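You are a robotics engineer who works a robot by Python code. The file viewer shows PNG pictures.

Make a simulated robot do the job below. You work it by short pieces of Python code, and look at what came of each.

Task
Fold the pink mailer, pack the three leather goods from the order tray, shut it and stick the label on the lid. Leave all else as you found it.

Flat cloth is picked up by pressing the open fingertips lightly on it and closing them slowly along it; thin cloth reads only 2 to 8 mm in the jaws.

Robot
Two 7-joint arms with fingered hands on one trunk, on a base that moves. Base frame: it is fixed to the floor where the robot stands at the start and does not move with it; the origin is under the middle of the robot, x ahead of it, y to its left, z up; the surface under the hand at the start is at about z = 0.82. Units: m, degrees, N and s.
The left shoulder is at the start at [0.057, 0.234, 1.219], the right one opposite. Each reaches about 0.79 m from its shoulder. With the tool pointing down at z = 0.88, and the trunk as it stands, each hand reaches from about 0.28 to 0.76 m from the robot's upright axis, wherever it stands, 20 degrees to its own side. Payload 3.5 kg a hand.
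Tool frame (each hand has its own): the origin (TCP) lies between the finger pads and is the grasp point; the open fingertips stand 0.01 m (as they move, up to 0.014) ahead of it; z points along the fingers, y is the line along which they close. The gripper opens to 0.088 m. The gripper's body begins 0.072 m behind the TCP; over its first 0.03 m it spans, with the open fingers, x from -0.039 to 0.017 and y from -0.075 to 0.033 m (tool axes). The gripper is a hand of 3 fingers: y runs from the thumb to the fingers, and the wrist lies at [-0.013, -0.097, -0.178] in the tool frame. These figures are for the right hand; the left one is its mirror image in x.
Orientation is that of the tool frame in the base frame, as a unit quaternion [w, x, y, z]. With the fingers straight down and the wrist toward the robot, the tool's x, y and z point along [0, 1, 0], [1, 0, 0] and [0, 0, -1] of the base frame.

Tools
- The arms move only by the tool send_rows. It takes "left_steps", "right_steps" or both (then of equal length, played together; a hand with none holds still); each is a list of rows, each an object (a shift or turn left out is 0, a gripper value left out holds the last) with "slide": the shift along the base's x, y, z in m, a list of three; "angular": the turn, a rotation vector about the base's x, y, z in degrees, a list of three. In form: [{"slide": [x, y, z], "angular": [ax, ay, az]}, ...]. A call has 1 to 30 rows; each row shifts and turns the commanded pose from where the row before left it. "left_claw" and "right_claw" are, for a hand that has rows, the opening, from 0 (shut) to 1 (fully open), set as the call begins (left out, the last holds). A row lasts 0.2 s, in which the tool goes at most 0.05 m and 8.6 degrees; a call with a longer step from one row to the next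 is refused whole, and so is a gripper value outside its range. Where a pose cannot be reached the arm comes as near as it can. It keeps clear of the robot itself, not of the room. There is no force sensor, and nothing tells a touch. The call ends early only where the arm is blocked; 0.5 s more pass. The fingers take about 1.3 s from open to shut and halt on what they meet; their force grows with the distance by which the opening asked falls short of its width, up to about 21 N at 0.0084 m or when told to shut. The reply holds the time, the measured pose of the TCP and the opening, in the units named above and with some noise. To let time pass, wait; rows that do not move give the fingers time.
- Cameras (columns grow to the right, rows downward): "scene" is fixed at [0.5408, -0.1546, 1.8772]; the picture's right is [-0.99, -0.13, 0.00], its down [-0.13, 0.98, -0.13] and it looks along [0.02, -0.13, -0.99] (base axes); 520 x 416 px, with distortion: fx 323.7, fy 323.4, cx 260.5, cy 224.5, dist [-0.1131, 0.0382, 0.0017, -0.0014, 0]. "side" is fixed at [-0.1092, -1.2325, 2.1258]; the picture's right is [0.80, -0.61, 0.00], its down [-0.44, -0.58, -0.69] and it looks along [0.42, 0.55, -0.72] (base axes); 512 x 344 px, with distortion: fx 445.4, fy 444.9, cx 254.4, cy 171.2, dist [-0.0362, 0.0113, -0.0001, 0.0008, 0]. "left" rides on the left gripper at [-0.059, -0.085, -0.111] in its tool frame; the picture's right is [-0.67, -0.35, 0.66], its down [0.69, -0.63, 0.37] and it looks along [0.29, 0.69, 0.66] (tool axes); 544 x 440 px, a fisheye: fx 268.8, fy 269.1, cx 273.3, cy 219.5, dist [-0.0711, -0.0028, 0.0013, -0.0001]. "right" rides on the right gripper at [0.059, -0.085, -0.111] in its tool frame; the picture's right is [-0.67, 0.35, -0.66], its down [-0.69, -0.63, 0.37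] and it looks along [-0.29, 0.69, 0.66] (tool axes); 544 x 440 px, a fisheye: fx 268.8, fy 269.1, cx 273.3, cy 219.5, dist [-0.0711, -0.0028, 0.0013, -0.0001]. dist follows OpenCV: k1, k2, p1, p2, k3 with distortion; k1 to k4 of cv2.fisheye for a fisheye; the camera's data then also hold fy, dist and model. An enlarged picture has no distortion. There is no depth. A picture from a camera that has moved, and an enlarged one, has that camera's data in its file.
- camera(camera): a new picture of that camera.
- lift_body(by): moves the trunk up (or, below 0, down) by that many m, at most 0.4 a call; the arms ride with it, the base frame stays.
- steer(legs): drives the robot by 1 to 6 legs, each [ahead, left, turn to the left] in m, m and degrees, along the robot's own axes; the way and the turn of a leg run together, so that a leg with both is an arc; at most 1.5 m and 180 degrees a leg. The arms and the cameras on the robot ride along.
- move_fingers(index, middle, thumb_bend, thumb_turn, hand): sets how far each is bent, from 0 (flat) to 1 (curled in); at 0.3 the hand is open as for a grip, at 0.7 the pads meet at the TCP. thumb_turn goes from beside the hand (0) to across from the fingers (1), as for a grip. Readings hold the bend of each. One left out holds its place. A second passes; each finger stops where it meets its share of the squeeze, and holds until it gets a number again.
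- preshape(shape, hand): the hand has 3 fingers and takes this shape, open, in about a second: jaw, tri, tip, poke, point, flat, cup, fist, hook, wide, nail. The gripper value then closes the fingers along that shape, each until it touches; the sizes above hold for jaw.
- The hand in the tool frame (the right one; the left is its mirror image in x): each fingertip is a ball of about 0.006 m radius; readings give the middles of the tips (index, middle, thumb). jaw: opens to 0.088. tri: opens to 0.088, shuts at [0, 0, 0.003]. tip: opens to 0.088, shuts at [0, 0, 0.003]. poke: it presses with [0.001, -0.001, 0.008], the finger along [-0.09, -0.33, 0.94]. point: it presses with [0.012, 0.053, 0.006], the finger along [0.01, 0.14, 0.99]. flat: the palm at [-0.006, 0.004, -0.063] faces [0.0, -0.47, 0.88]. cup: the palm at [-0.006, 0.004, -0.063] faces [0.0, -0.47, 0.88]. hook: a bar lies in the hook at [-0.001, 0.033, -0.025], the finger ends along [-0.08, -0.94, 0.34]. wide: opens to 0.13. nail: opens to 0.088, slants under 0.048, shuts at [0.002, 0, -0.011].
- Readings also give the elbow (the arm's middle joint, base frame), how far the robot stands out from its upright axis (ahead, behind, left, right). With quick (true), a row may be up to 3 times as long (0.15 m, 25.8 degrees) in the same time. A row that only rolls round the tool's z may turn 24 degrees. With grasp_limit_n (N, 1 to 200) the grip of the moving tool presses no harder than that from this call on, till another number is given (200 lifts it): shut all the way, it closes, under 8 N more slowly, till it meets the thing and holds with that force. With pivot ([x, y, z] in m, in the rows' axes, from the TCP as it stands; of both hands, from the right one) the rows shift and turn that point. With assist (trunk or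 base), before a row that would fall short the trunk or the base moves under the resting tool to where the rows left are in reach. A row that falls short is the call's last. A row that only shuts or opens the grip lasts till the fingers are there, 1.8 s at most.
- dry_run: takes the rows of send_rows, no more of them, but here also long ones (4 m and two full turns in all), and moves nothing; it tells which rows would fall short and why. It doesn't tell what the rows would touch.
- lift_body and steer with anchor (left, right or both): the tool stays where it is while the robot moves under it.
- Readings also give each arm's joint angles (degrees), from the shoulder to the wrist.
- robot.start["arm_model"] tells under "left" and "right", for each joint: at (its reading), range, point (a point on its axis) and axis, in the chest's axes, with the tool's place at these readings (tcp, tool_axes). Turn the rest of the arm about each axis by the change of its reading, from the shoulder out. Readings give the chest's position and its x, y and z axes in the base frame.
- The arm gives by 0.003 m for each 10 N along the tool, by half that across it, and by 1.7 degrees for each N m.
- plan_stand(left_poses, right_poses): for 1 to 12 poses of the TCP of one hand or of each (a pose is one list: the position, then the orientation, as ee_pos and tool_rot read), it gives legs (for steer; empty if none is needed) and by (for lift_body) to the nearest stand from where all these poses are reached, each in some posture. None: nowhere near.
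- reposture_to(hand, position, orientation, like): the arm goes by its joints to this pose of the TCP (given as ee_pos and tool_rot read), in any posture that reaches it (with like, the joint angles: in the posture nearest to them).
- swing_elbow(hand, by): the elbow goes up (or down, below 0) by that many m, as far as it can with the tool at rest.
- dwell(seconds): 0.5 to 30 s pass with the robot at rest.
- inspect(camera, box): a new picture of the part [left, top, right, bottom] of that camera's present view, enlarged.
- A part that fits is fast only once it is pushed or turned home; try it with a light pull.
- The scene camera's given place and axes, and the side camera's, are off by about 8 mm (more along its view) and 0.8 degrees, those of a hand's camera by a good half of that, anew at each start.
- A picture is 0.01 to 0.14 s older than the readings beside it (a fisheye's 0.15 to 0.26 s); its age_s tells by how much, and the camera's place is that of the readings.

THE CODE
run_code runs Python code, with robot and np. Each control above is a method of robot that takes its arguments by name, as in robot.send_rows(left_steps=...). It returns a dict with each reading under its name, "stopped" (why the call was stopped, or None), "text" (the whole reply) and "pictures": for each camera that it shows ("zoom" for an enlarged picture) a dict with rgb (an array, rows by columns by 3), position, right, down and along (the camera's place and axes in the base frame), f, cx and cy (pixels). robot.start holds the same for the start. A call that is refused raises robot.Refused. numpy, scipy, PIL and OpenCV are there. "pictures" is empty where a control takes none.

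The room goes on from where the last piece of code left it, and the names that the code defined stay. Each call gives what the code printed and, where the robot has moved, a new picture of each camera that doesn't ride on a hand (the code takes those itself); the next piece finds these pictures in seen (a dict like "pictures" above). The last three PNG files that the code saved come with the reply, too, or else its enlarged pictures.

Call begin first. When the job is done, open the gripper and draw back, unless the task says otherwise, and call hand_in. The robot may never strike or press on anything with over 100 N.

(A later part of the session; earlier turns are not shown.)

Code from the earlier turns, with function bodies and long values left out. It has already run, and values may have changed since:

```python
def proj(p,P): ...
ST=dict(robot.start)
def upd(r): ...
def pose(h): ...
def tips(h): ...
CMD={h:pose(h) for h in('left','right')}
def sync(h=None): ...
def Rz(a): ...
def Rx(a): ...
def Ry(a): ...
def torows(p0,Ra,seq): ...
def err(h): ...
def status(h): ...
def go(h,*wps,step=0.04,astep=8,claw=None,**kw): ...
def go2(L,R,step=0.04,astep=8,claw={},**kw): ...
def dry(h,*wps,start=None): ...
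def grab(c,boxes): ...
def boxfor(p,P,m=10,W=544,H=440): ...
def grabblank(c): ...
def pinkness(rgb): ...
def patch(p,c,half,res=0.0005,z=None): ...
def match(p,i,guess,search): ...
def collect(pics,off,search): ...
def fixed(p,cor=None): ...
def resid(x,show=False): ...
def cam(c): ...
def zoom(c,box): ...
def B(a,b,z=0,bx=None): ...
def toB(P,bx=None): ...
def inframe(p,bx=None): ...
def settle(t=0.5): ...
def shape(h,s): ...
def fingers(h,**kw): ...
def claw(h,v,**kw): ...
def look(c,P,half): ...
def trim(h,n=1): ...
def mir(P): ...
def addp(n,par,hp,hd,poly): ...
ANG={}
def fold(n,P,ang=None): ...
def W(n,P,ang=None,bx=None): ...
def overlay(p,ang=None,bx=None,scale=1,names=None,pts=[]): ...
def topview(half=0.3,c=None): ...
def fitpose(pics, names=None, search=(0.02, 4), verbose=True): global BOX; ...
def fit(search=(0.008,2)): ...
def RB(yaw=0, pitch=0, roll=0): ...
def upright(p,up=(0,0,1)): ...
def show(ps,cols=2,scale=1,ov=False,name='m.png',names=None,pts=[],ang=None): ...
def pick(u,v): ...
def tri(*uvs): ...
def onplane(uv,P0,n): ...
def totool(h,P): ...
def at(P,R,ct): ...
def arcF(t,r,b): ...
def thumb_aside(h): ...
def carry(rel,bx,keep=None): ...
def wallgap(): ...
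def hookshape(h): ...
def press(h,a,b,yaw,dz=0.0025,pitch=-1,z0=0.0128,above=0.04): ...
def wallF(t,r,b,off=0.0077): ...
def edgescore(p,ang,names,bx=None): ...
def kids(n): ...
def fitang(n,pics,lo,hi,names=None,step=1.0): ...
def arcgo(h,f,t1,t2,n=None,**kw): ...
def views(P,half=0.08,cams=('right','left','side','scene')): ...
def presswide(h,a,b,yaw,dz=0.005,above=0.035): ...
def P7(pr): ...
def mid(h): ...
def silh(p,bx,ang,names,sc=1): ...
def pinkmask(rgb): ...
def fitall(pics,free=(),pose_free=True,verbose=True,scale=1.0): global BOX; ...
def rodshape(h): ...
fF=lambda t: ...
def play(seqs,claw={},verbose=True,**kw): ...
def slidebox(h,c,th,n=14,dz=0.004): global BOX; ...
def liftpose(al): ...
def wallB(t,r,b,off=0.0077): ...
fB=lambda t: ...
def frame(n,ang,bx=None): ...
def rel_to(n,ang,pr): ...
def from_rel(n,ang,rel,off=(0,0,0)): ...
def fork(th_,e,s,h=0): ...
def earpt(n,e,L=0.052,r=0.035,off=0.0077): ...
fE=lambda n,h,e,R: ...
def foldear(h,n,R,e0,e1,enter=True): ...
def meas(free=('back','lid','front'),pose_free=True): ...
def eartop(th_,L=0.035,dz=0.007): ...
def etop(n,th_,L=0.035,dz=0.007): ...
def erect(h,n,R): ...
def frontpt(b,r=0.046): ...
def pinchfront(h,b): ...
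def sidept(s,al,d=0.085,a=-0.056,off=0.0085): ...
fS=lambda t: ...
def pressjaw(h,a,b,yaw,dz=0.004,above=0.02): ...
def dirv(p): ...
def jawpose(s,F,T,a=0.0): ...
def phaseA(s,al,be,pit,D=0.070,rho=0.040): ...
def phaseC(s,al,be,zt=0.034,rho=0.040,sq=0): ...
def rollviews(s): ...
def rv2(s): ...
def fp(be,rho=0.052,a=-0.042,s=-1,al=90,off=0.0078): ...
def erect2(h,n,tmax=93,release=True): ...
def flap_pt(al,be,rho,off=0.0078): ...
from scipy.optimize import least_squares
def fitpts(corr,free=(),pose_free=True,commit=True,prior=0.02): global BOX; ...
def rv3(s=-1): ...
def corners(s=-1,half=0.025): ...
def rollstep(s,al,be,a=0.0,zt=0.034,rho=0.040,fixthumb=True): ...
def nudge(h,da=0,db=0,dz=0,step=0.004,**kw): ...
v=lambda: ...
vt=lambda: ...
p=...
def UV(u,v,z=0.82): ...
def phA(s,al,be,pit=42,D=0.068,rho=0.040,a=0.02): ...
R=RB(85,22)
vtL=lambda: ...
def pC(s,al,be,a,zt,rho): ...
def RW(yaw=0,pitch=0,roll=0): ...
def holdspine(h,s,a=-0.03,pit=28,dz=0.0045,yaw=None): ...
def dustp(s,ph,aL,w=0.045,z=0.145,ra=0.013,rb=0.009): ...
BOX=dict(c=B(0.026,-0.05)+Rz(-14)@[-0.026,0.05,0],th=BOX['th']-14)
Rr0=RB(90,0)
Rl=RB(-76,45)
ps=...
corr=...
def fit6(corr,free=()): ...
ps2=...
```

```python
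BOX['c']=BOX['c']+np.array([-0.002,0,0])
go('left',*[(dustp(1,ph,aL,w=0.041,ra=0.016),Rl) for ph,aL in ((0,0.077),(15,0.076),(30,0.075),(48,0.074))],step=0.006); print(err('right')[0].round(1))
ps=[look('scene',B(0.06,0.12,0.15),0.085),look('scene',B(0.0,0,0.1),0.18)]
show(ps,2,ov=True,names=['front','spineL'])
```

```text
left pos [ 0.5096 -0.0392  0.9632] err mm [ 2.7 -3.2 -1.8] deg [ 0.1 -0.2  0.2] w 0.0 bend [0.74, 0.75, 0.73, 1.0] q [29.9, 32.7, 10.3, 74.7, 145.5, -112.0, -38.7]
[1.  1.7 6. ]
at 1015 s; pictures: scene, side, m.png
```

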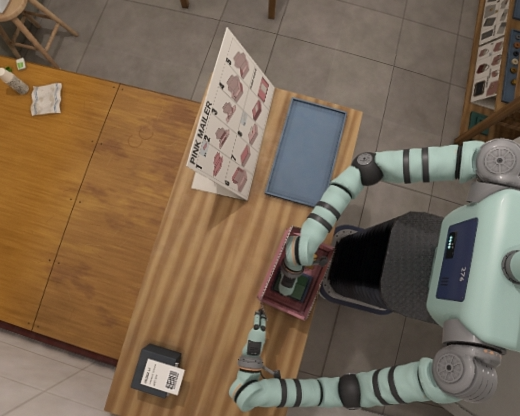

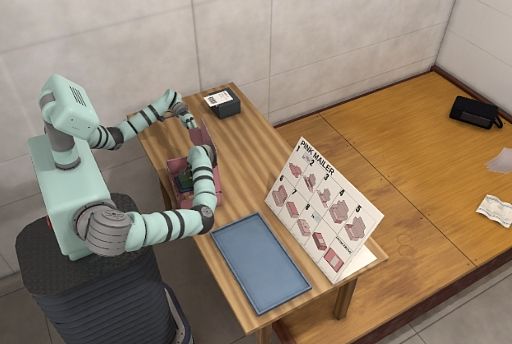

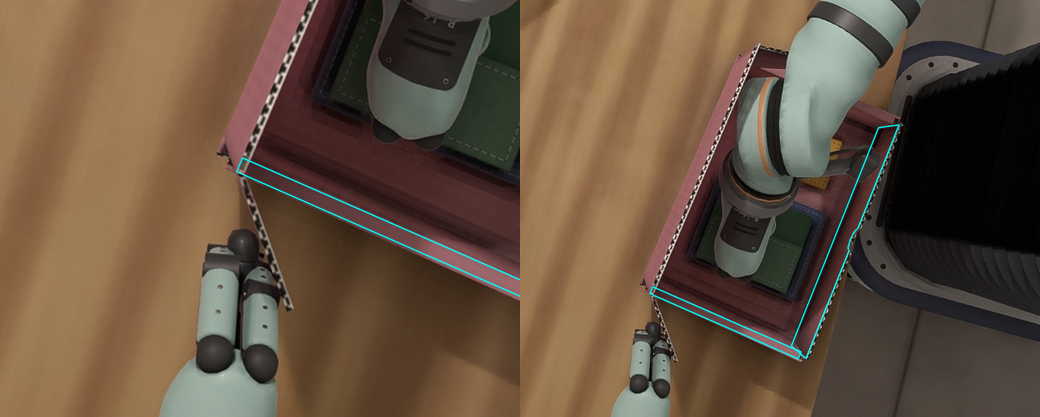

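```python
go('left',*[(dustp(1,ph,aL,w=0.040,ra=0.014,rb=0.013),Rl) for ph,aL in ((60,0.073),(75,0.072),(90,0.072),(100,0.072))],step=0.006); print(err('right')[0].round(1))
ps=[look('scene',B(0.06,0.11,0.15),0.085),upright(look('left',B(0.05,0.11,0.14),0.05))]
show(ps,2,ov=True,names=['front','spineL'])
```

```text
left pos [ 0.4781 -0.058   0.9634] err mm [ 2.2 -1.6 -1.6] deg [-0.  -0.2  0. ] w 0.0 bend [0.73, 0.74, 0.7, 1.0] q [23.9, 30.4, 10.3, 86.1, 142.3, -107.4, -36.5]
[1.1 1.7 6. ]
at 1018 s; pictures: scene, side, m.png
```

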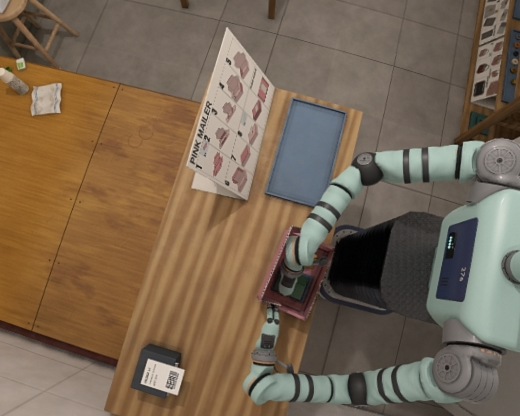

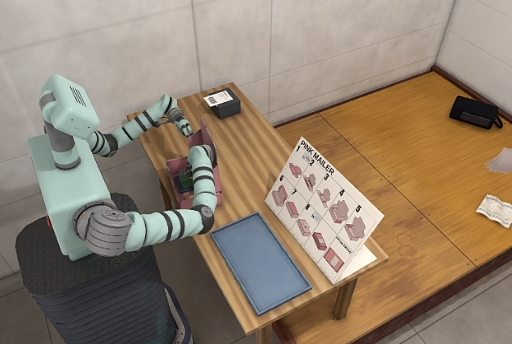

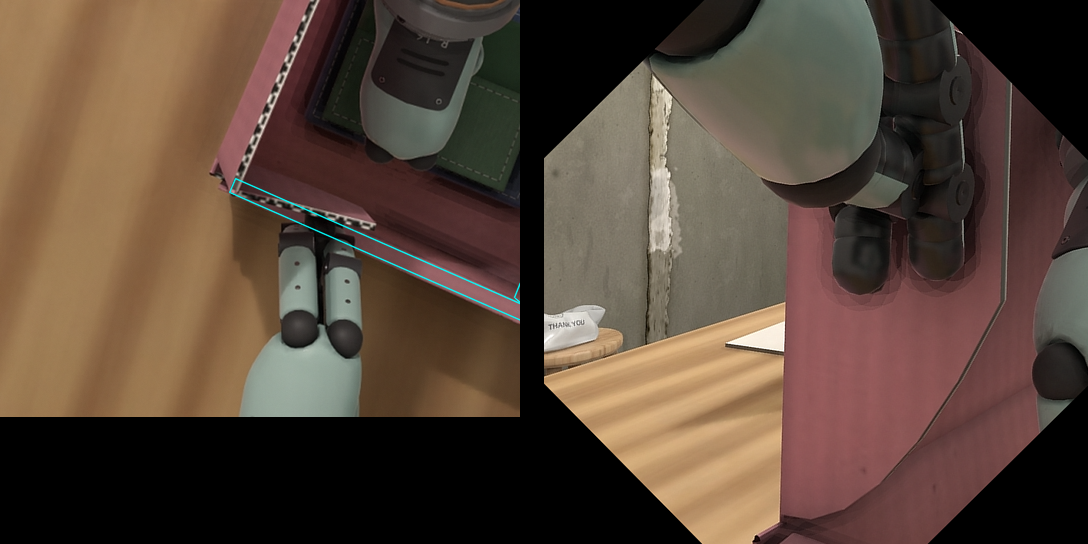

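```python
go('left',*[(dustp(1,ph,aL,w=0.039,ra=0.013,rb=0.013),Rl) for ph,aL in ((112,0.072),(123,0.073))],step=0.005)
a=look('scene',B(0.06,0.11,0.15),0.085)
go('left',(dustp(1,100,0.072,w=0.04,rb=0.013),Rl),(B(0.035,0.15,0.145),Rl),step=0.008,verbose=False); settle(0.5)
ps=[a,look('scene',B(0.06,0.11,0.15),0.085)]
show(ps,2,ov=True,names=['front','spineL'])
```

```text
left pos [ 0.4749 -0.0747  0.9645] err mm [ 0.7 -2.  -0.5] deg [ 0.1 -0.2  0. ] w 0.0 bend [0.72, 0.75, 0.7, 1.0] q [23.9, 28.8, 9.4, 88.0, 139.8, -105.4, -36.2]
at 1025 s; pictures: scene, side, m.png
```

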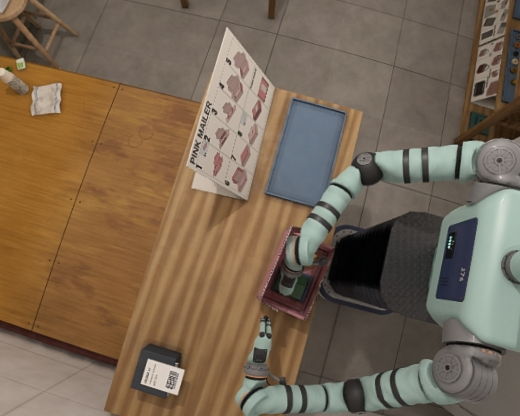

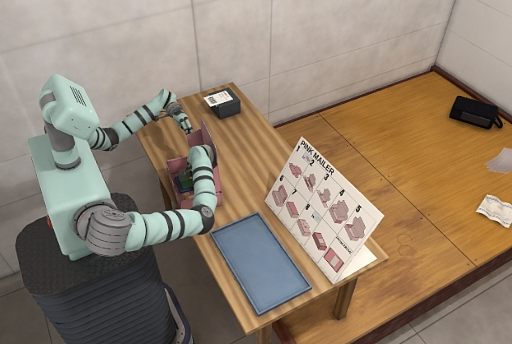

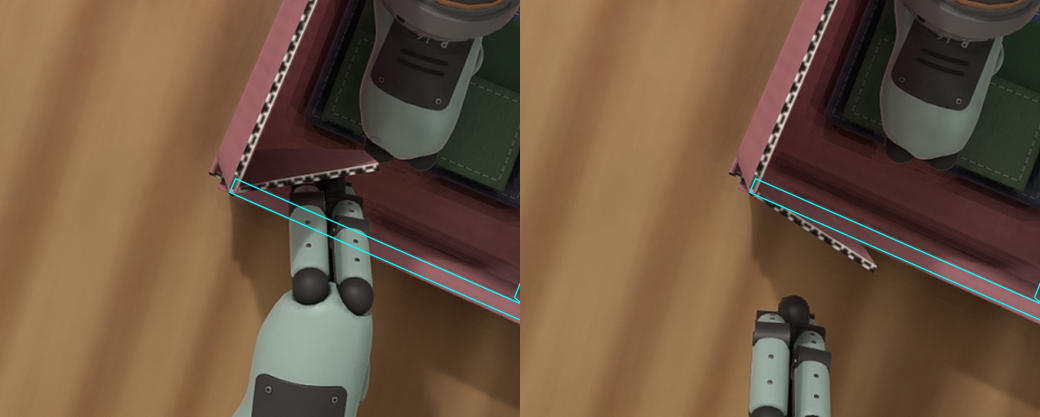

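```python
go('left',(B(-0.02,0.22,0.16),RB(-70,35)),verbose=False)
go('right',(CMD['right'][0]+[0,0,0.02],None),step=0.004,verbose=False)
go('right',(CMD['right'][0]+[0,0,0.04],None),step=0.012,verbose=False)
go('right',(CMD['right'][0]+Rz(BOX['th'])@[-0.07,0.0,0.04],None),(B(-0.08,-0.1,0.16),RB(80,10)),(B(-0.07,-0.2,0.16),RB(75,30)),step=0.025,verbose=False)
ANG.update(dustL=82)
ps=meas(('back','lid','dustR','dustL','tuck'))
ps=[look('scene',B(0.0,0,0.1),0.18),look('side',B(0.02,0,0.12),0.2)]
show(ps,2,name='a.png');show(ps,2,ov=True,names=['front','back','lid','tuck','dustL','dustR','spineL','spineR','sideR'])
```

```text
box [ 0.4135 -0.1534] -16.7 {'back': np.float64(85.6), 'lid': np.float64(-0.5), 'dustR': np.float64(77.6), 'dustL': np.float64(82.0), 'tuck': np.float64(3.8)}
at 1039 s; pictures: scene, side, a.png, m.png
```

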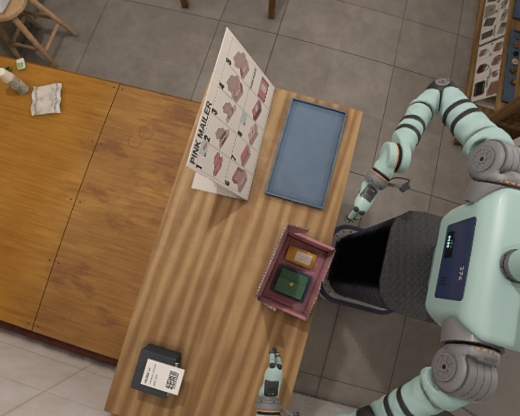

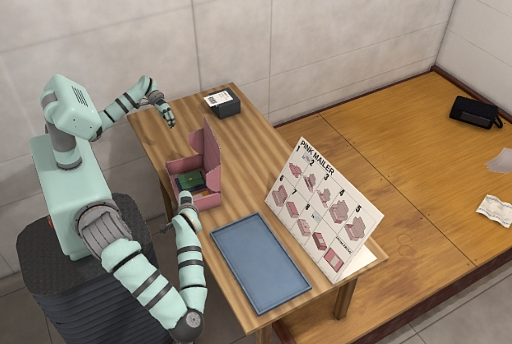

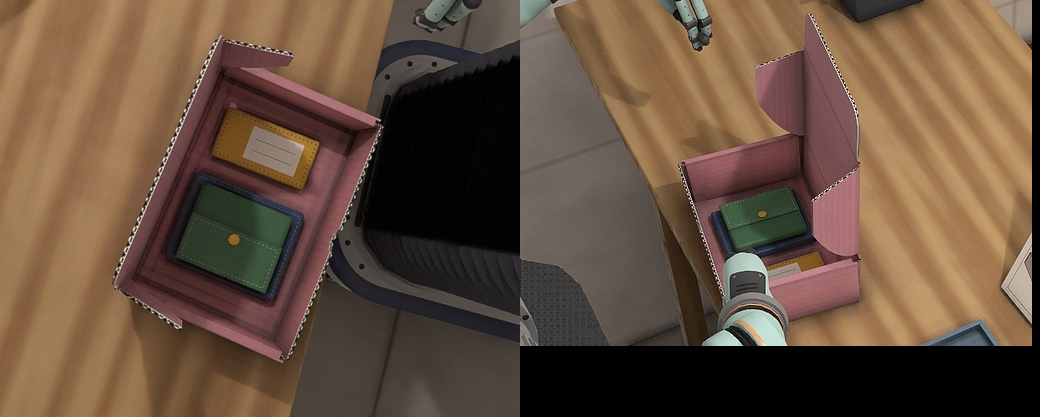

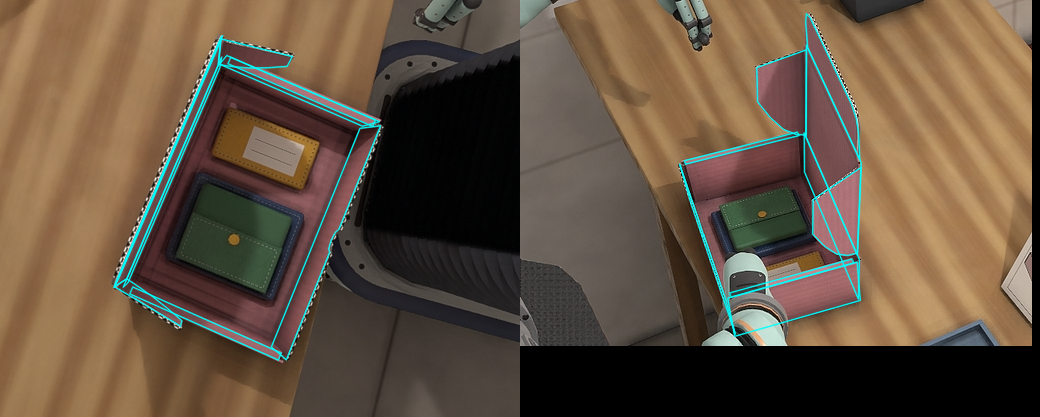

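```python
def lidP(psi,phi,r,b=0.0,off=0.0,back=None):
    bk=np.radians(ANG['back'] if back is None else back); H=np.array([0.074+0.067*np.cos(bk),0.001+0.067*np.sin(bk)])
    e=lambda t:np.array([-np.cos(np.radians(t)),np.sin(np.radians(t))]); q=H+0.145*e(psi)+r*e(psi-phi)+off*e(psi-phi+90)
    return B(q[0],b,q[1])
psi0=180-ANG['back']-ANG['lid']; print(psi0)
r_=0.042; ct=np.array([0,0,0.003])
def tuckpose(phi):
    d=np.sqrt(0.145**2+r_**2+2*0.145*r_*np.cos(np.radians(phi))); u=(phi-3)/102
    psi=psi0-0.7+8*u+np.degrees(np.arcsin(r_*np.sin(np.radians(phi))/d)); pit=90-(psi-phi)-np.interp(phi,[3,20,60,105],[-4,-8,2,18])
    return at(lidP(psi,phi,r_,0.02),RB(0,pit),ct)
T0=tuckpose(3)
print(dry('left',(T0[0]+[-0.03,0.1,0.03],RB(-30,15)),(T0[0]+[0,0,0.05],T0[1]),T0,*[tuckpose(p) for p in (20,45,70,105)]))
holdspine('right',-1,a=-0.035,pit=35,dz=0.007)
go('left',(B(-0.02,0.2,0.27),RB(-45,20)),(T0[0]+[-0.03,0.08,0.05],RB(-20,10)),(T0[0]+[0,0,0.045],T0[1]),claw=0.45,verbose=False); trim('left'); status('left')
ps=[upright(look('left',T0[0]+[0,0,0.02],0.06)),look('side',B(0.05,0,0.2),0.16),upright(look('right',B(0.07,0,0.22),0.12)),look('scene',B(0.0,0,0.1),0.18)]
show(ps,2,ov=True,names=['tuck'])
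```

```text
94.9245523615245
every row is in reach
left fingertips at the last pose, as now bent (base frame): [[0.52, -0.171, 1.022], [0.519, -0.158, 1.02], [0.526, -0.166, 1.039]]
right hold err [ 0.9 -0.5  6.6] [[-0.0409, -0.1111, 0.0775], [-0.0286, -0.1134, 0.0787], [-0.0348, -0.1147, 0.0789]]
left pos [ 0.5093 -0.1592  1.1205] err mm [ 1.2  1.7 -1.7] deg [-0.1  0.3 -0.1] w 0.0131 bend [0.75, 0.76, 0.8, 1.0] q [75.8, 54.3, -41.9, 113.9, 97.6, -114.3, 95.7]
at 1051 s; pictures: scene, side, m.png
```

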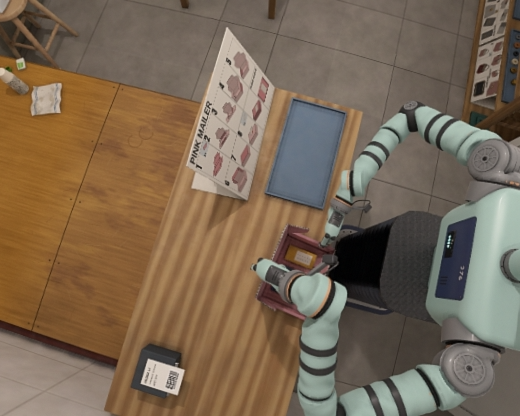

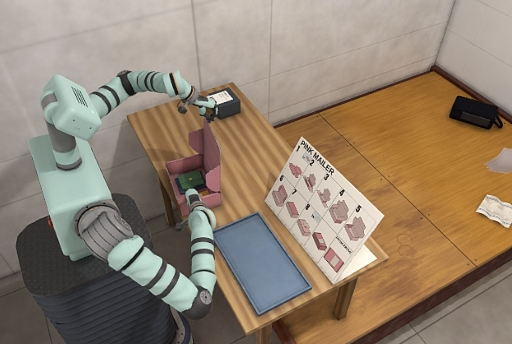

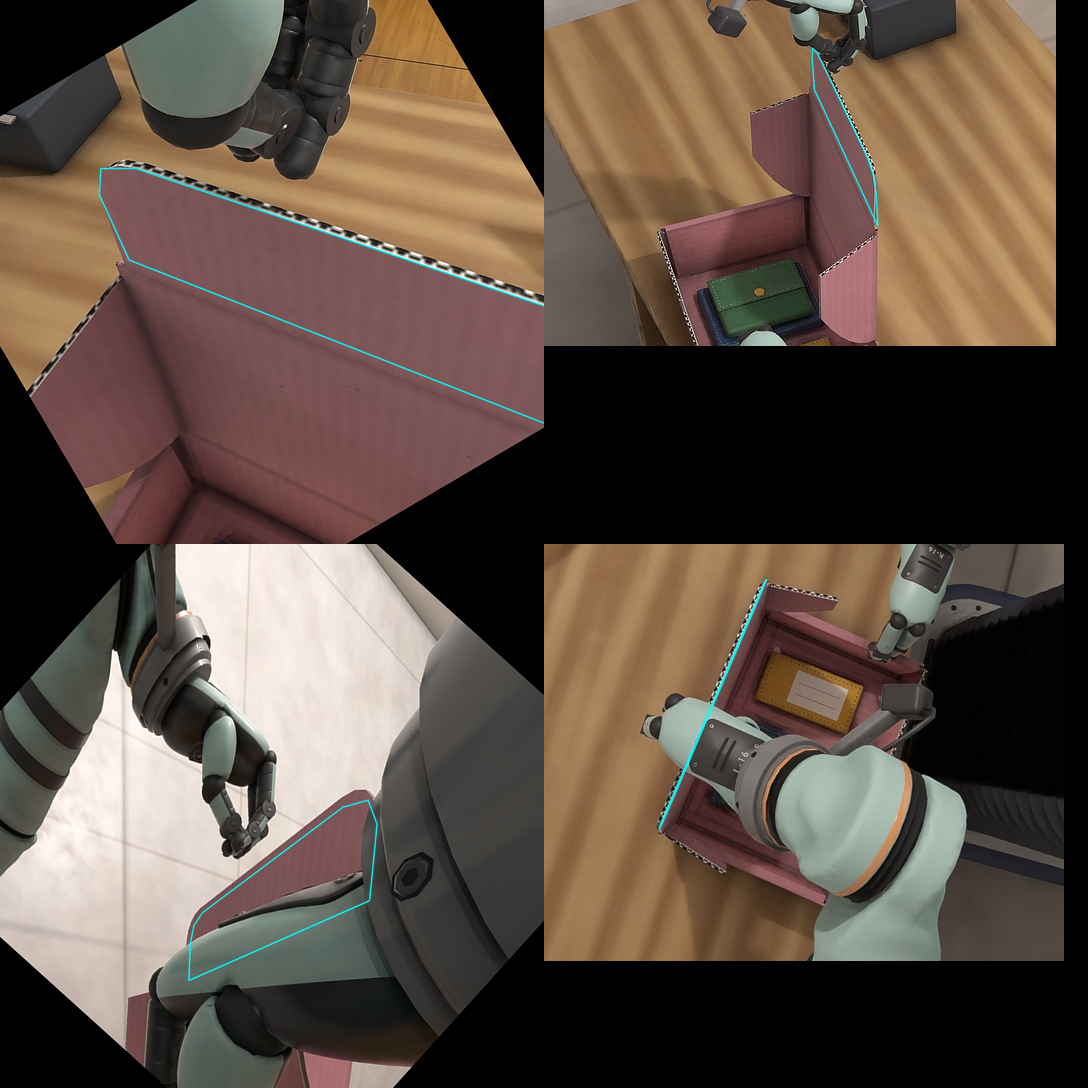

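```python
nudge('left',dz=0.02,step=0.01); print(ST['left_bend'],ST['left_fingertips'])
fingers('left',index=0.3,middle=0.3,thumb_bend=0.85); print(ST['left_bend'],ST['left_fingertips'])
settle(0.5); print(ST['left_bend'],ST['left_fingertips'])
show([upright(look('left',pose('left')[0],0.05))],1)
```

```text
[0.75, 0.76, 0.8, 1.0] [[-0.0057, -0.0009, -0.003], [0.0091, -0.0018, -0.0064], [0.0012, 0.0086, -0.0067]]
[0.74, 0.75, 0.82, 1.0] [[-0.0051, -0.0004, -0.0036], [0.0094, -0.0001, -0.0071], [0.0003, 0.012, -0.006]]
[0.74, 0.75, 0.82, 1.0] [[-0.0051, -0.0004, -0.0036], [0.0089, 0.0013, -0.0071], [0.0003, 0.012, -0.006]]
at 1056 s; pictures: scene, side, m.png
```

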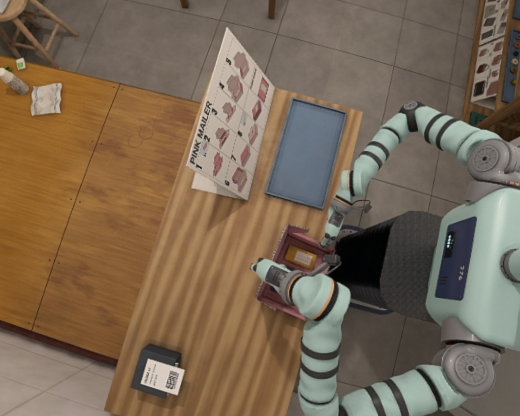

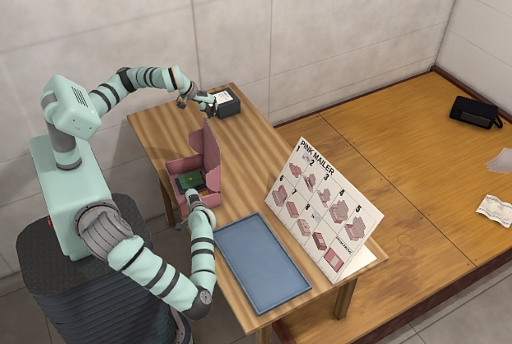

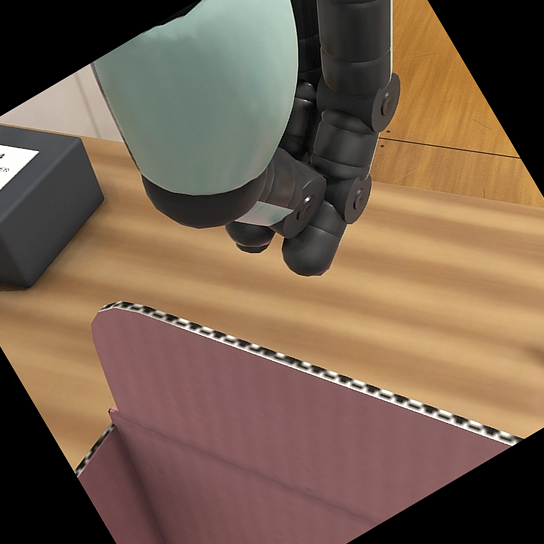

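```python
def fr(h,**kw):
    fingers(h,**kw); print(kw,ST[h+'_bend'],np.round(ST[h+'_fingertips'],4).tolist()); return ST[h+'_bend']
b=fr('left',thumb_bend=0.3)
if b[2]>0.6: b=fr('left',index=0.9,middle=0.9,thumb_bend=0.3)
if b[2]>0.6: b=fr('left',thumb_bend=0.0)
if b[2]>0.6: b=fr('left',thumb_bend=1.0); b=fr('left',index=0.2,middle=0.2)
show([upright(look('left',pose('left')[0],0.05))],1)
```

```text
{'thumb_bend': 0.3} [0.74, 0.75, 0.76, 1.0] [[-0.0052, 0.0002, -0.0021], [0.0098, 0.0004, -0.0059], [0.0012, 0.01, -0.0038]]
{'index': 0.9, 'middle': 0.9, 'thumb_bend': 0.3} [0.78, 0.79, 0.75, 1.0] [[-0.0045, -0.0094, -0.0086], [0.008, -0.0079, -0.0098], [0.0018, 0.003, -0.0032]]
{'thumb_bend': 0.0} [0.79, 0.79, 0.76, 1.0] [[-0.0039, -0.0101, -0.0094], [0.0092, -0.0087, -0.0113], [0.0025, 0.0026, -0.0041]]
{'thumb_bend': 1.0} [0.79, 0.8, 0.86, 1.0] [[-0.0045, -0.0058, -0.0137], [0.0079, -0.0053, -0.0142], [-0.0011, 0.0144, -0.0112]]
{'index': 0.2, 'middle': 0.2} [0.71, 0.54, 0.94, 1.0] [[-0.0061, 0.011, -0.0023], [0.0085, 0.023, 0.0041], [-0.0012, 0.025, -0.0171]]
at 1062 s; pictures: scene, side, m.png
```

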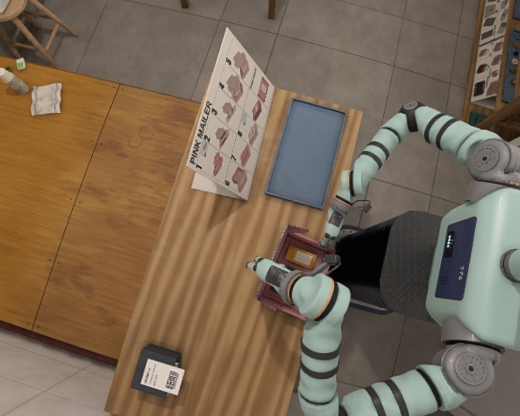

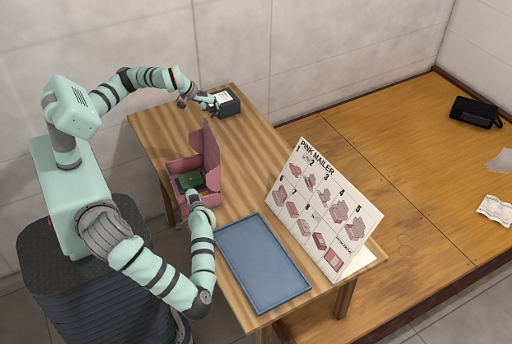

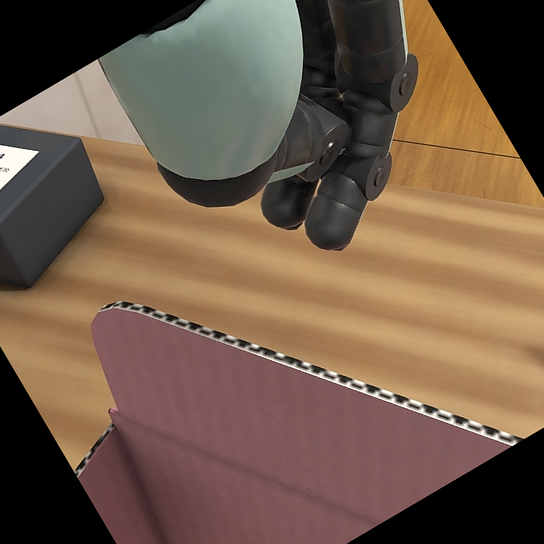

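```python
settle(1.0); print(ST['left_bend'])
b=fr('left',index=0.2,middle=0.2)
if b[0]>0.45: b=fr('left',index=0.0,middle=0.2)
if b[0]<0.45 and b[1]<0.45:
    b=fr('left',thumb_bend=0.3); settle(0.7); shape('left','jaw'); settle(0.5); claw('left',0.45); settle(0.5); print(ST['left_bend'],ST['left_fingertips'])
show([upright(look('left',pose('left')[0],0.05))],1)
```

```text
[0.35, 0.2, 1.0, 0.83]
{'index': 0.2, 'middle': 0.2} [0.21, 0.2, 1.0, 0.85] [[-0.0059, 0.0605, -0.0036], [0.0091, 0.0638, -0.0001], [-0.0013, 0.0206, -0.0118]]
{'thumb_bend': 0.3} [0.21, 0.2, 0.34, 1.0] [[-0.0059, 0.0605, -0.0036], [0.0091, 0.0638, -0.0001], [0.0032, -0.0229, 0.0051]]
left pos [ 0.509  -0.1593  1.1395] err mm [ 0.9  1.6 -2.7] deg [-0.1  0.3 -0.1] w 0.0398 bend [0.52, 0.52, 0.51, 1.0] q [78.8, 54.9, -42.0, 112.7, 100.8, -115.5, 96.0]
[0.52, 0.52, 0.51, 1.0] [[-0.0047, 0.0247, 0.0022], [0.0091, 0.0268, 0.0022], [0.0005, -0.0263, 0.0023]]
at 1070 s; pictures: scene, side, m.png
```

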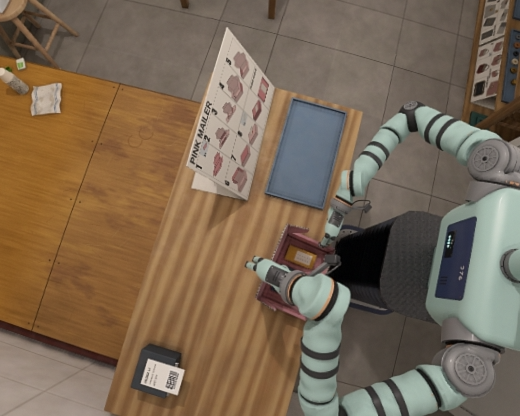

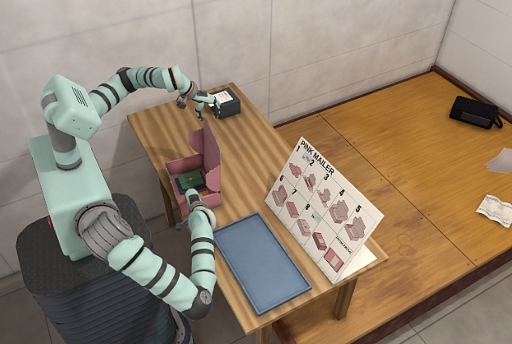

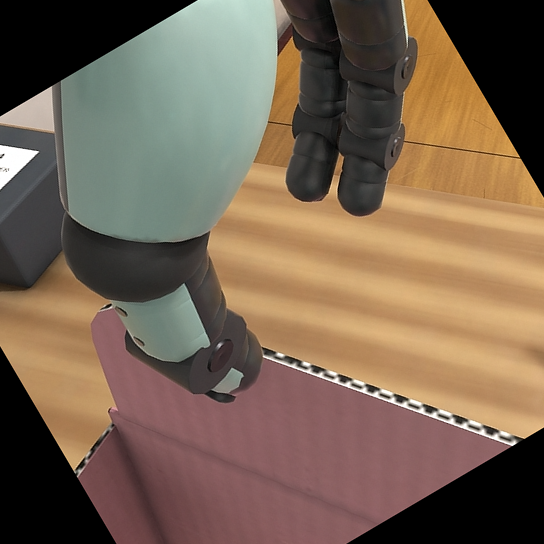

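```python
go('left',(T0[0]+[0,0,0.03],T0[1]),step=0.015,verbose=False); trim('left'); go('left',T0,step=0.01,verbose=False); trim('left')
claw('left',0.0); settle(0.5); print(ST['left_gripper_width'],toB(tips('left')).round(4))
a=look('side',B(0.05,0,0.2),0.16)
go('left',*[tuckpose(p) for p in (10,18,26,35,45)],step=0.006,astep=4); print(ST['left_gripper_width'],err('right')[0].round(1))
ps=[a,look('side',B(0.05,0,0.2),0.16),upright(look('right',B(0.07,0,0.22),0.12)),upright(look('left',pose('left')[0],0.07))]
show(ps,2)
```

```text
left pos [ 0.5094 -0.1601  1.0772] err mm [ 1.3  0.8 -0. ] deg [0.1 0.2 0.2] w 0.0001 bend [0.7, 0.71, 0.68, 1.0] q [70.0, 52.7, -43.1, 115.6, 90.0, -111.2, 94.9]
0.0001 [[0.0949 0.0158 0.2533]
 [0.0953 0.0282 0.2538]
 [0.0853 0.0218 0.2547]]
left pos [ 0.5159 -0.1614  1.0696] err mm [0.1 1.8 3.5] deg [-0.2 -0.3  0.4] w 0.0001 bend [0.7, 0.71, 0.68, 1.0] q [53.5, 52.5, -41.6, 130.1, 46.2, -96.9, 94.4]
0.0001 [ 1.1 -0.5  6.4]
at 1078 s; pictures: scene, side, m.png
```

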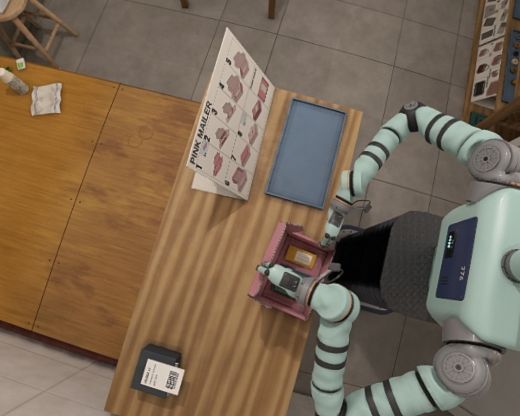

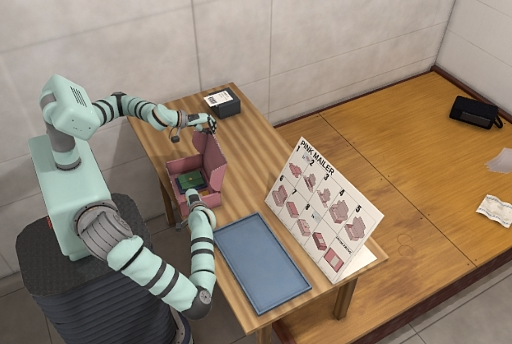

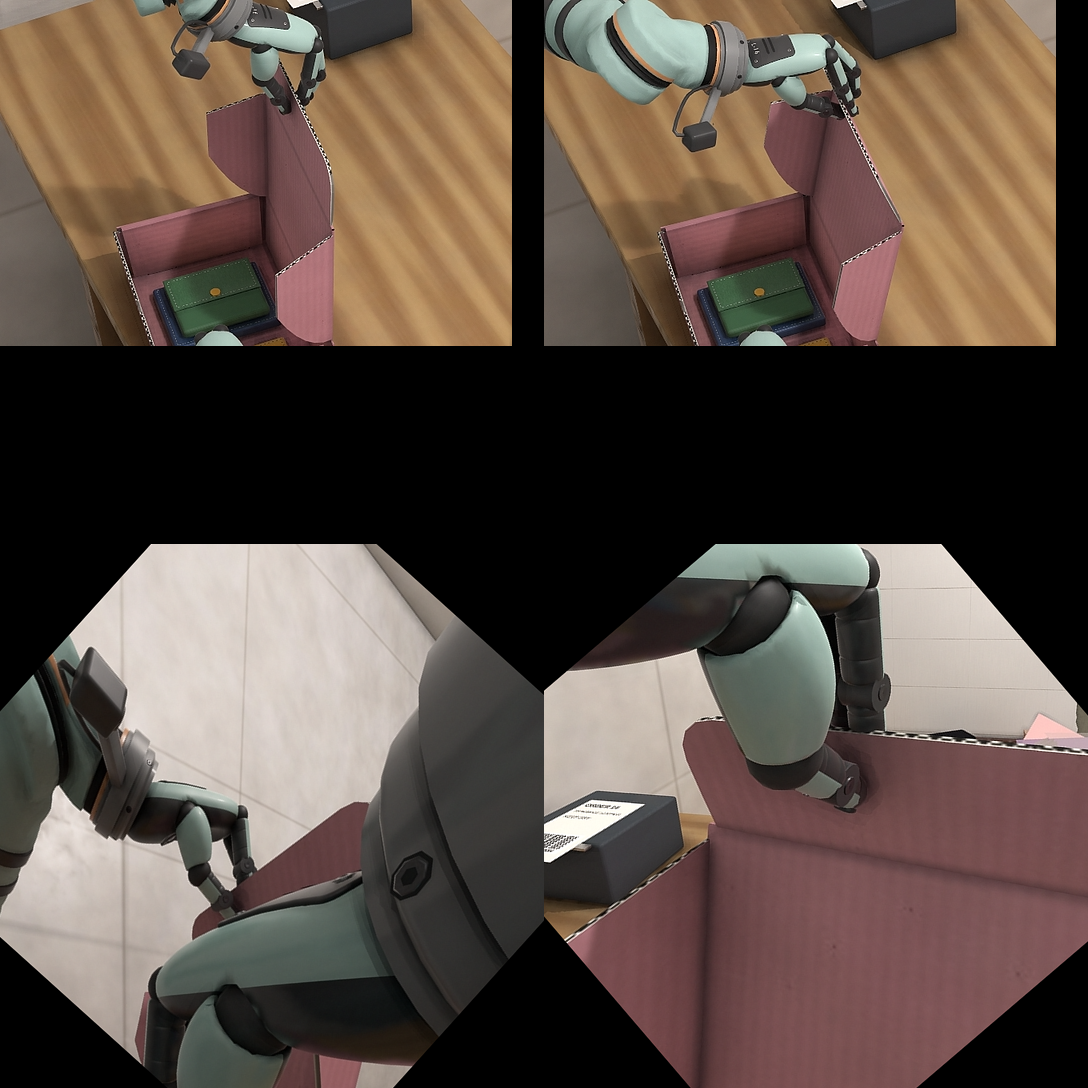

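```python
go('left',*[tuckpose(p) for p in (55,65,75,85,95,105)],step=0.006,astep=4); print(ST['left_gripper_width'],err('right')[0].round(1))
ANG.update(lid=180-ANG['back']-118,tuck=100)
ps=meas(('lid','tuck'),pose_free=False)
ps=[look('side',B(0.07,0,0.17),0.16),look('scene',B(0.05,0,0.1),0.18)]
show(ps,2,name='a.png'); show(ps,2,ov=True,names=['lid','tuck'])
```

```text
left pos [ 0.5218 -0.1633  1.0297] err mm [0.8 1.5 3.4] deg [-0.3 -0.7  0.3] w 0.0001 bend [0.7, 0.71, 0.68, 1.0] q [36.9, 49.3, -52.2, 125.9, -17.4, -74.2, 105.8]
0.0001 [ 1.1 -0.5  6.4]
box [ 0.4135 -0.1534] -16.7 {'lid': np.float64(-24.5), 'tuck': np.float64(100.2)}
at 1080 s; pictures: scene, side, a.png, m.png
```

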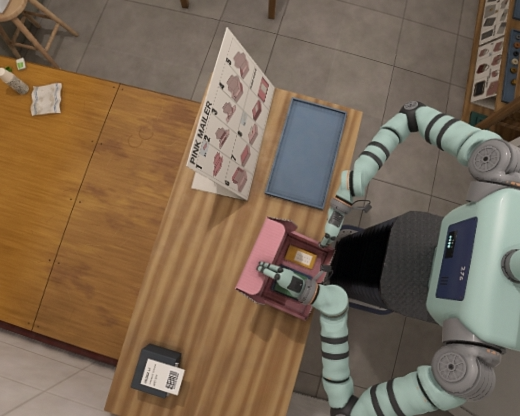

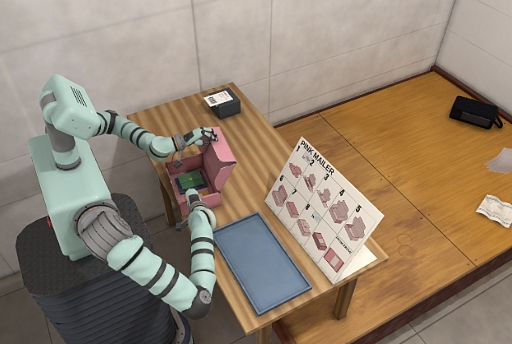

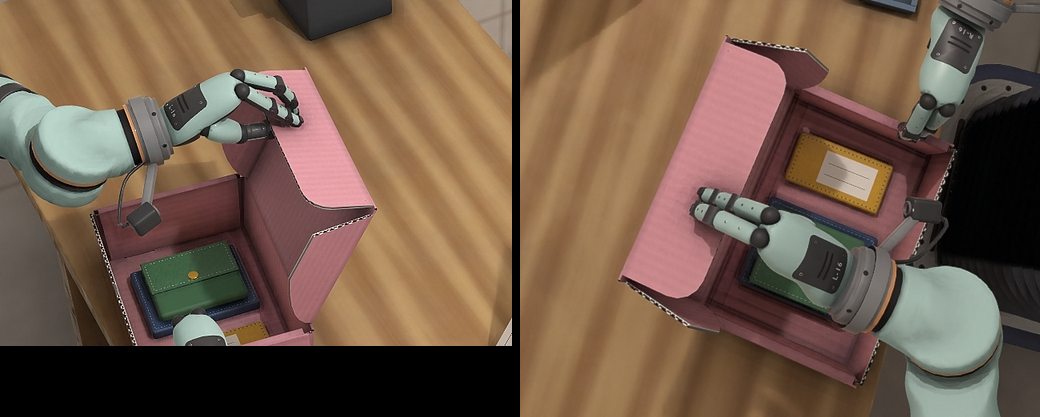

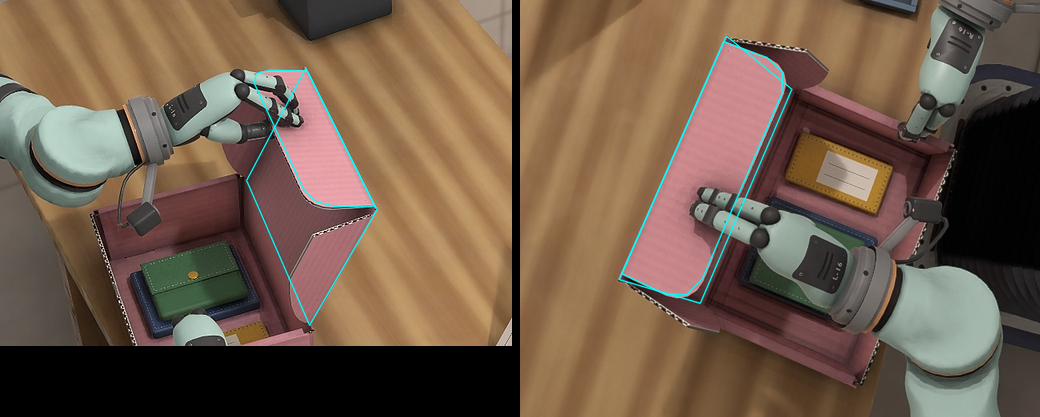

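```python
go('left',tuckpose(111),step=0.004,astep=4,verbose=False); settle(0.5)
go('left',*[tuckpose(p) for p in (100,90,80,70)],step=0.006,astep=4,verbose=False)
claw('left',0.5,verbose=False); settle(0.5)
p,R=CMD['left']; go('left',(p-R[:,2]*0.05,R),(p-R[:,2]*0.07+[-0.02,0.03,0.0],R),step=0.015,verbose=False); settle(0.5)
ANG.update(lid=180-ANG['back']-100,tuck=65)
ps=meas(('back','lid','tuck','dustL','dustR'))
ps=[look('side',B(0.05,0,0.15),0.18),look('scene',B(0.03,0,0.1),0.18)]
show(ps,2,ov=True,names=['lid','tuck','dustL','dustR','front','spineL']); print(ST['left_bend'])
```

```text
STOPPED None , 117.7, 80.3, -26.7, -20.8]
right_elbow: [0.1171, -0.6567, 0.9929]
left joints allow a turn about the tool's z of: [310.0, -70.0]
trunk travel left (down, up): [-0.266, 0.188]
robot x, y, heading: [-0.0152, -0.2183, -8.5]
stands out: [0.504, 0.261, 0.497, 0.489]
chest position: [-0.0142, -0.2165, 1.1901]
chest axes: [[0.9848, -0.1447, -0.0959], [0.1454, 0.9894, 0.0003], [0.0949, -0.0142, 0.9954]]
left pos [ 0.4725 -0.1358  1.0953] err mm [ 17.5 -14.8  -9.5] deg [0.2 0.2 0.1] w 0.0438 bend [0.5, 0.5, 0.5, 1.0] q [35.4, 44.6, -26.5, 143.9, 33.5, -99.3, 82.6]
Traceback (most recent call last):
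  File "code191", line 4, in <module>
    p,R=CMD['left']; go('left',(p-R[:,2]*0.05,R),(p-R[:,2]*0.07+[-0.02,0.03,0.0],R),step=0.015,verbose=False); settle(0.5)
                     ~~^^^^^^^^^^^^^^^^^^^^^^^^^^^^^^^^^^^^^^^^^^^^^^^^^^^^^^^^^^^^^^^^^^^^^^^^^^^^^^^^^^^^^^
  File "code6", line 49, in go
    return play({h:interp(*CMD[h],wps,step,astep)},{h:claw},**kw)
  File "code51", line 8, in play
    r=_play(seqs,claw,verbose,**kw)
  File "code6", line 44, in play
    raise RuntimeError('move fell short')
RuntimeError: move fell short
at 1088 s; pictures: scene, side
```

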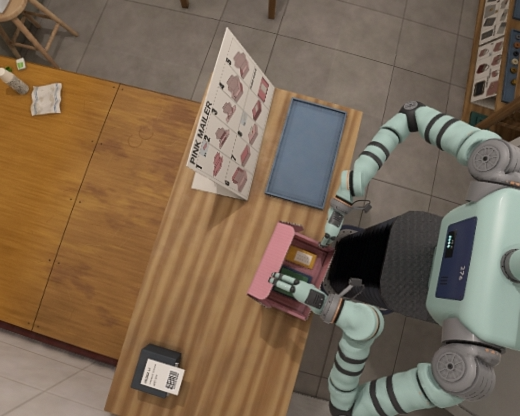

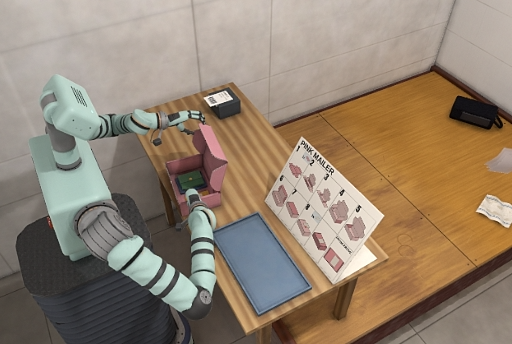

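```python
p,R=CMD['left']; go('left',(p+[0.035,0.02,0.02],R),step=0.02,verbose=False); trim('left',2); status('left')
go('left',((0.50,0.0,1.10),RW(-30,25)),((0.48,0.08,1.02),RW(-40,20)),verbose=False)
go('right',(CMD['right'][0]+[0,0,0.03],None),step=0.006,verbose=False); go('right',(B(-0.03,-0.2,0.15),RB(75,30)),verbose=False)
claw('right',0.3,verbose=False); settle(0.5); print(ST['right_bend'])
upd(robot.steer(legs=[[-0.11,0,0]])); sync(); print(ST['robot x, y, heading'],ST['stopped'])
ANG.update(lid=180-ANG['back']-100,tuck=65)
ps=meas(('back','lid','tuck','dustL','dustR'))
ps=[look('side',B(0.05,0,0.15),0.18),look('scene',B(0.03,0,0.1),0.18)]
show(ps,2,ov=True,names=['lid','tuck','dustL','dustR','front','spineL']); print(ST['left_bend'],wallgap())
```

```text
left pos [ 0.5069 -0.1162  1.1146] err mm [-0.6 -0.4 -0.7] deg [-0.   0.3  0.2] w 0.0438 bend [0.5, 0.5, 0.5, 1.0] q [37.6, 49.3, -21.0, 138.2, 39.1, -91.9, 78.7]
[0.58, 0.58, 0.57, 1.0]
[-0.1221, -0.1981, -8.3] None
box [ 0.4134 -0.1532] -16.6 {'back': np.float64(83.1), 'lid': np.float64(-6.7), 'tuck': np.float64(68.8), 'dustL': np.float64(84.7), 'dustR': np.float64(79.9)}
[0.5, 0.5, 0.5, 1.0] 0.162
at 1097 s; pictures: scene, side, m.png
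```

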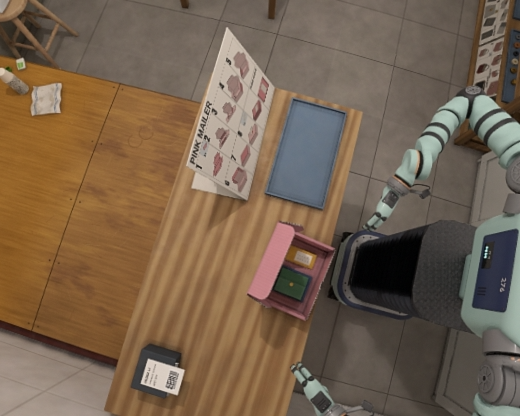

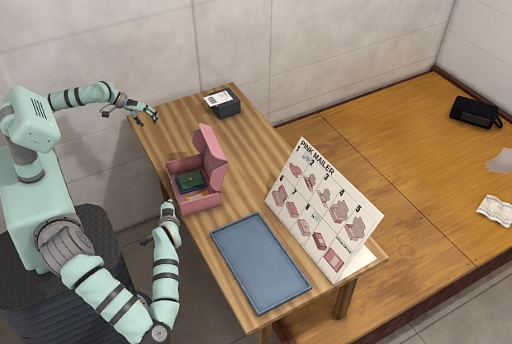

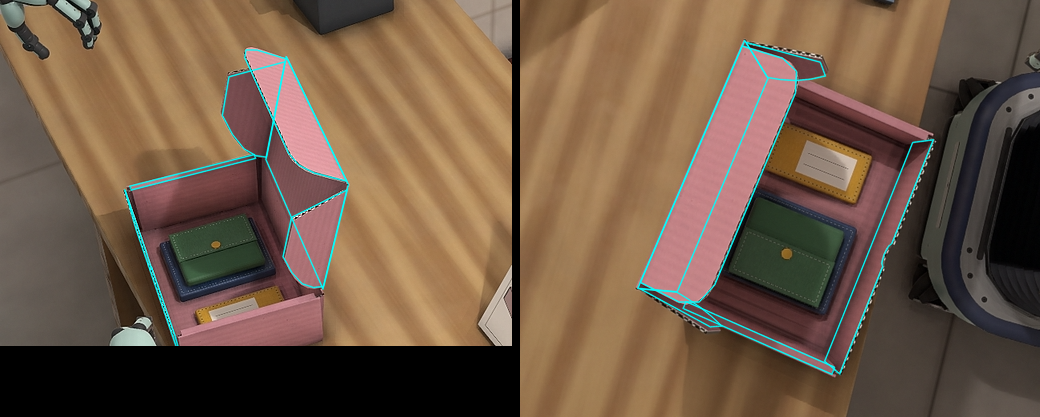

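```python
claw('right',0.05,verbose=False); settle(0.7); print(ST['right_fingertips'])
def holdrim(h,s,a=-0.02,pit=48,dz=0.0065,b=0.1155):
    R=RB(-s*85,pit); t=np.array(ST[h+'_fingertips']); c=t[2] if (t@R.T)[2,2]<(t@R.T)[:2,2].min()-0.002 else t[:2].mean(0); print('c',c)
    go(h,at(B(a,s*(b+0.03),0.11),R,c),at(B(a,s*b,0.088),R,c),step=0.025,verbose=False); trim(h); print(toB(tips(h)).round(4).tolist())
    go(h,at(B(a,s*b,0.078-dz),R,c),step=0.003,verbose=False); settle(0.5); print(h,'hold err',err(h)[0].round(1),toB(tips(h)).round(4).tolist())
bL=-0.045
def lidfinger(psi,pit,cl,l=0.128,off=0.009,back=None):
    return at(lidP(psi,0,l-0.145,bL,off,back),RB(0,pit),np.array([0,0.006+0.044*cl,0.003]))
L0=lidfinger(103.6,0,1.0,off=0.02)
print(dry('left',(L0[0]+[-0.03,0.1,0.08],RB(-10,5)),(L0[0]+[0,0,0.07],L0[1]),L0,lidfinger(70,15,1),lidfinger(45,30,1),lidfinger(18,44,0.45)))
go('right',(B(-0.03,-0.2,0.14),RB(80,40)),verbose=False)
holdrim('right',-1,pit=40)
go('left',(B(-0.02,0.15,0.27),RB(-15,10)),(L0[0]+[0,0,0.075],L0[1]),claw=1.0,verbose=False); trim('left')
ps=[look('side',B(0.05,0,0.15),0.18),look('scene',B(0.03,0,0.1),0.18),upright(look('right',B(-0.02,-0.115,0.08),0.05)),upright(look('left',B(0.09,bL,0.22),0.08))]
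show(ps,2)
```

```text
[[0.0053, 0.0076, 0.0027], [-0.0105, 0.0081, 0.0038], [-0.0007, -0.0083, 0.0011]]
every row is in reach
left fingertips at the last pose, as now bent (base frame): [[0.359, -0.192, 0.94], [0.363, -0.179, 0.94], [0.321, -0.176, 0.901]]
c [-0.0007 -0.0083  0.0011]
[[-0.0249, -0.1006, 0.0984], [-0.0091, -0.1009, 0.0979], [-0.02, -0.1143, 0.0894]]
right hold err [ 1.9 -1.   4.2] [[-0.0227, -0.1022, 0.0847], [-0.0069, -0.1026, 0.0842], [-0.0182, -0.1126, 0.0779]]
at 1108 s; pictures: scene, side, m.png
```

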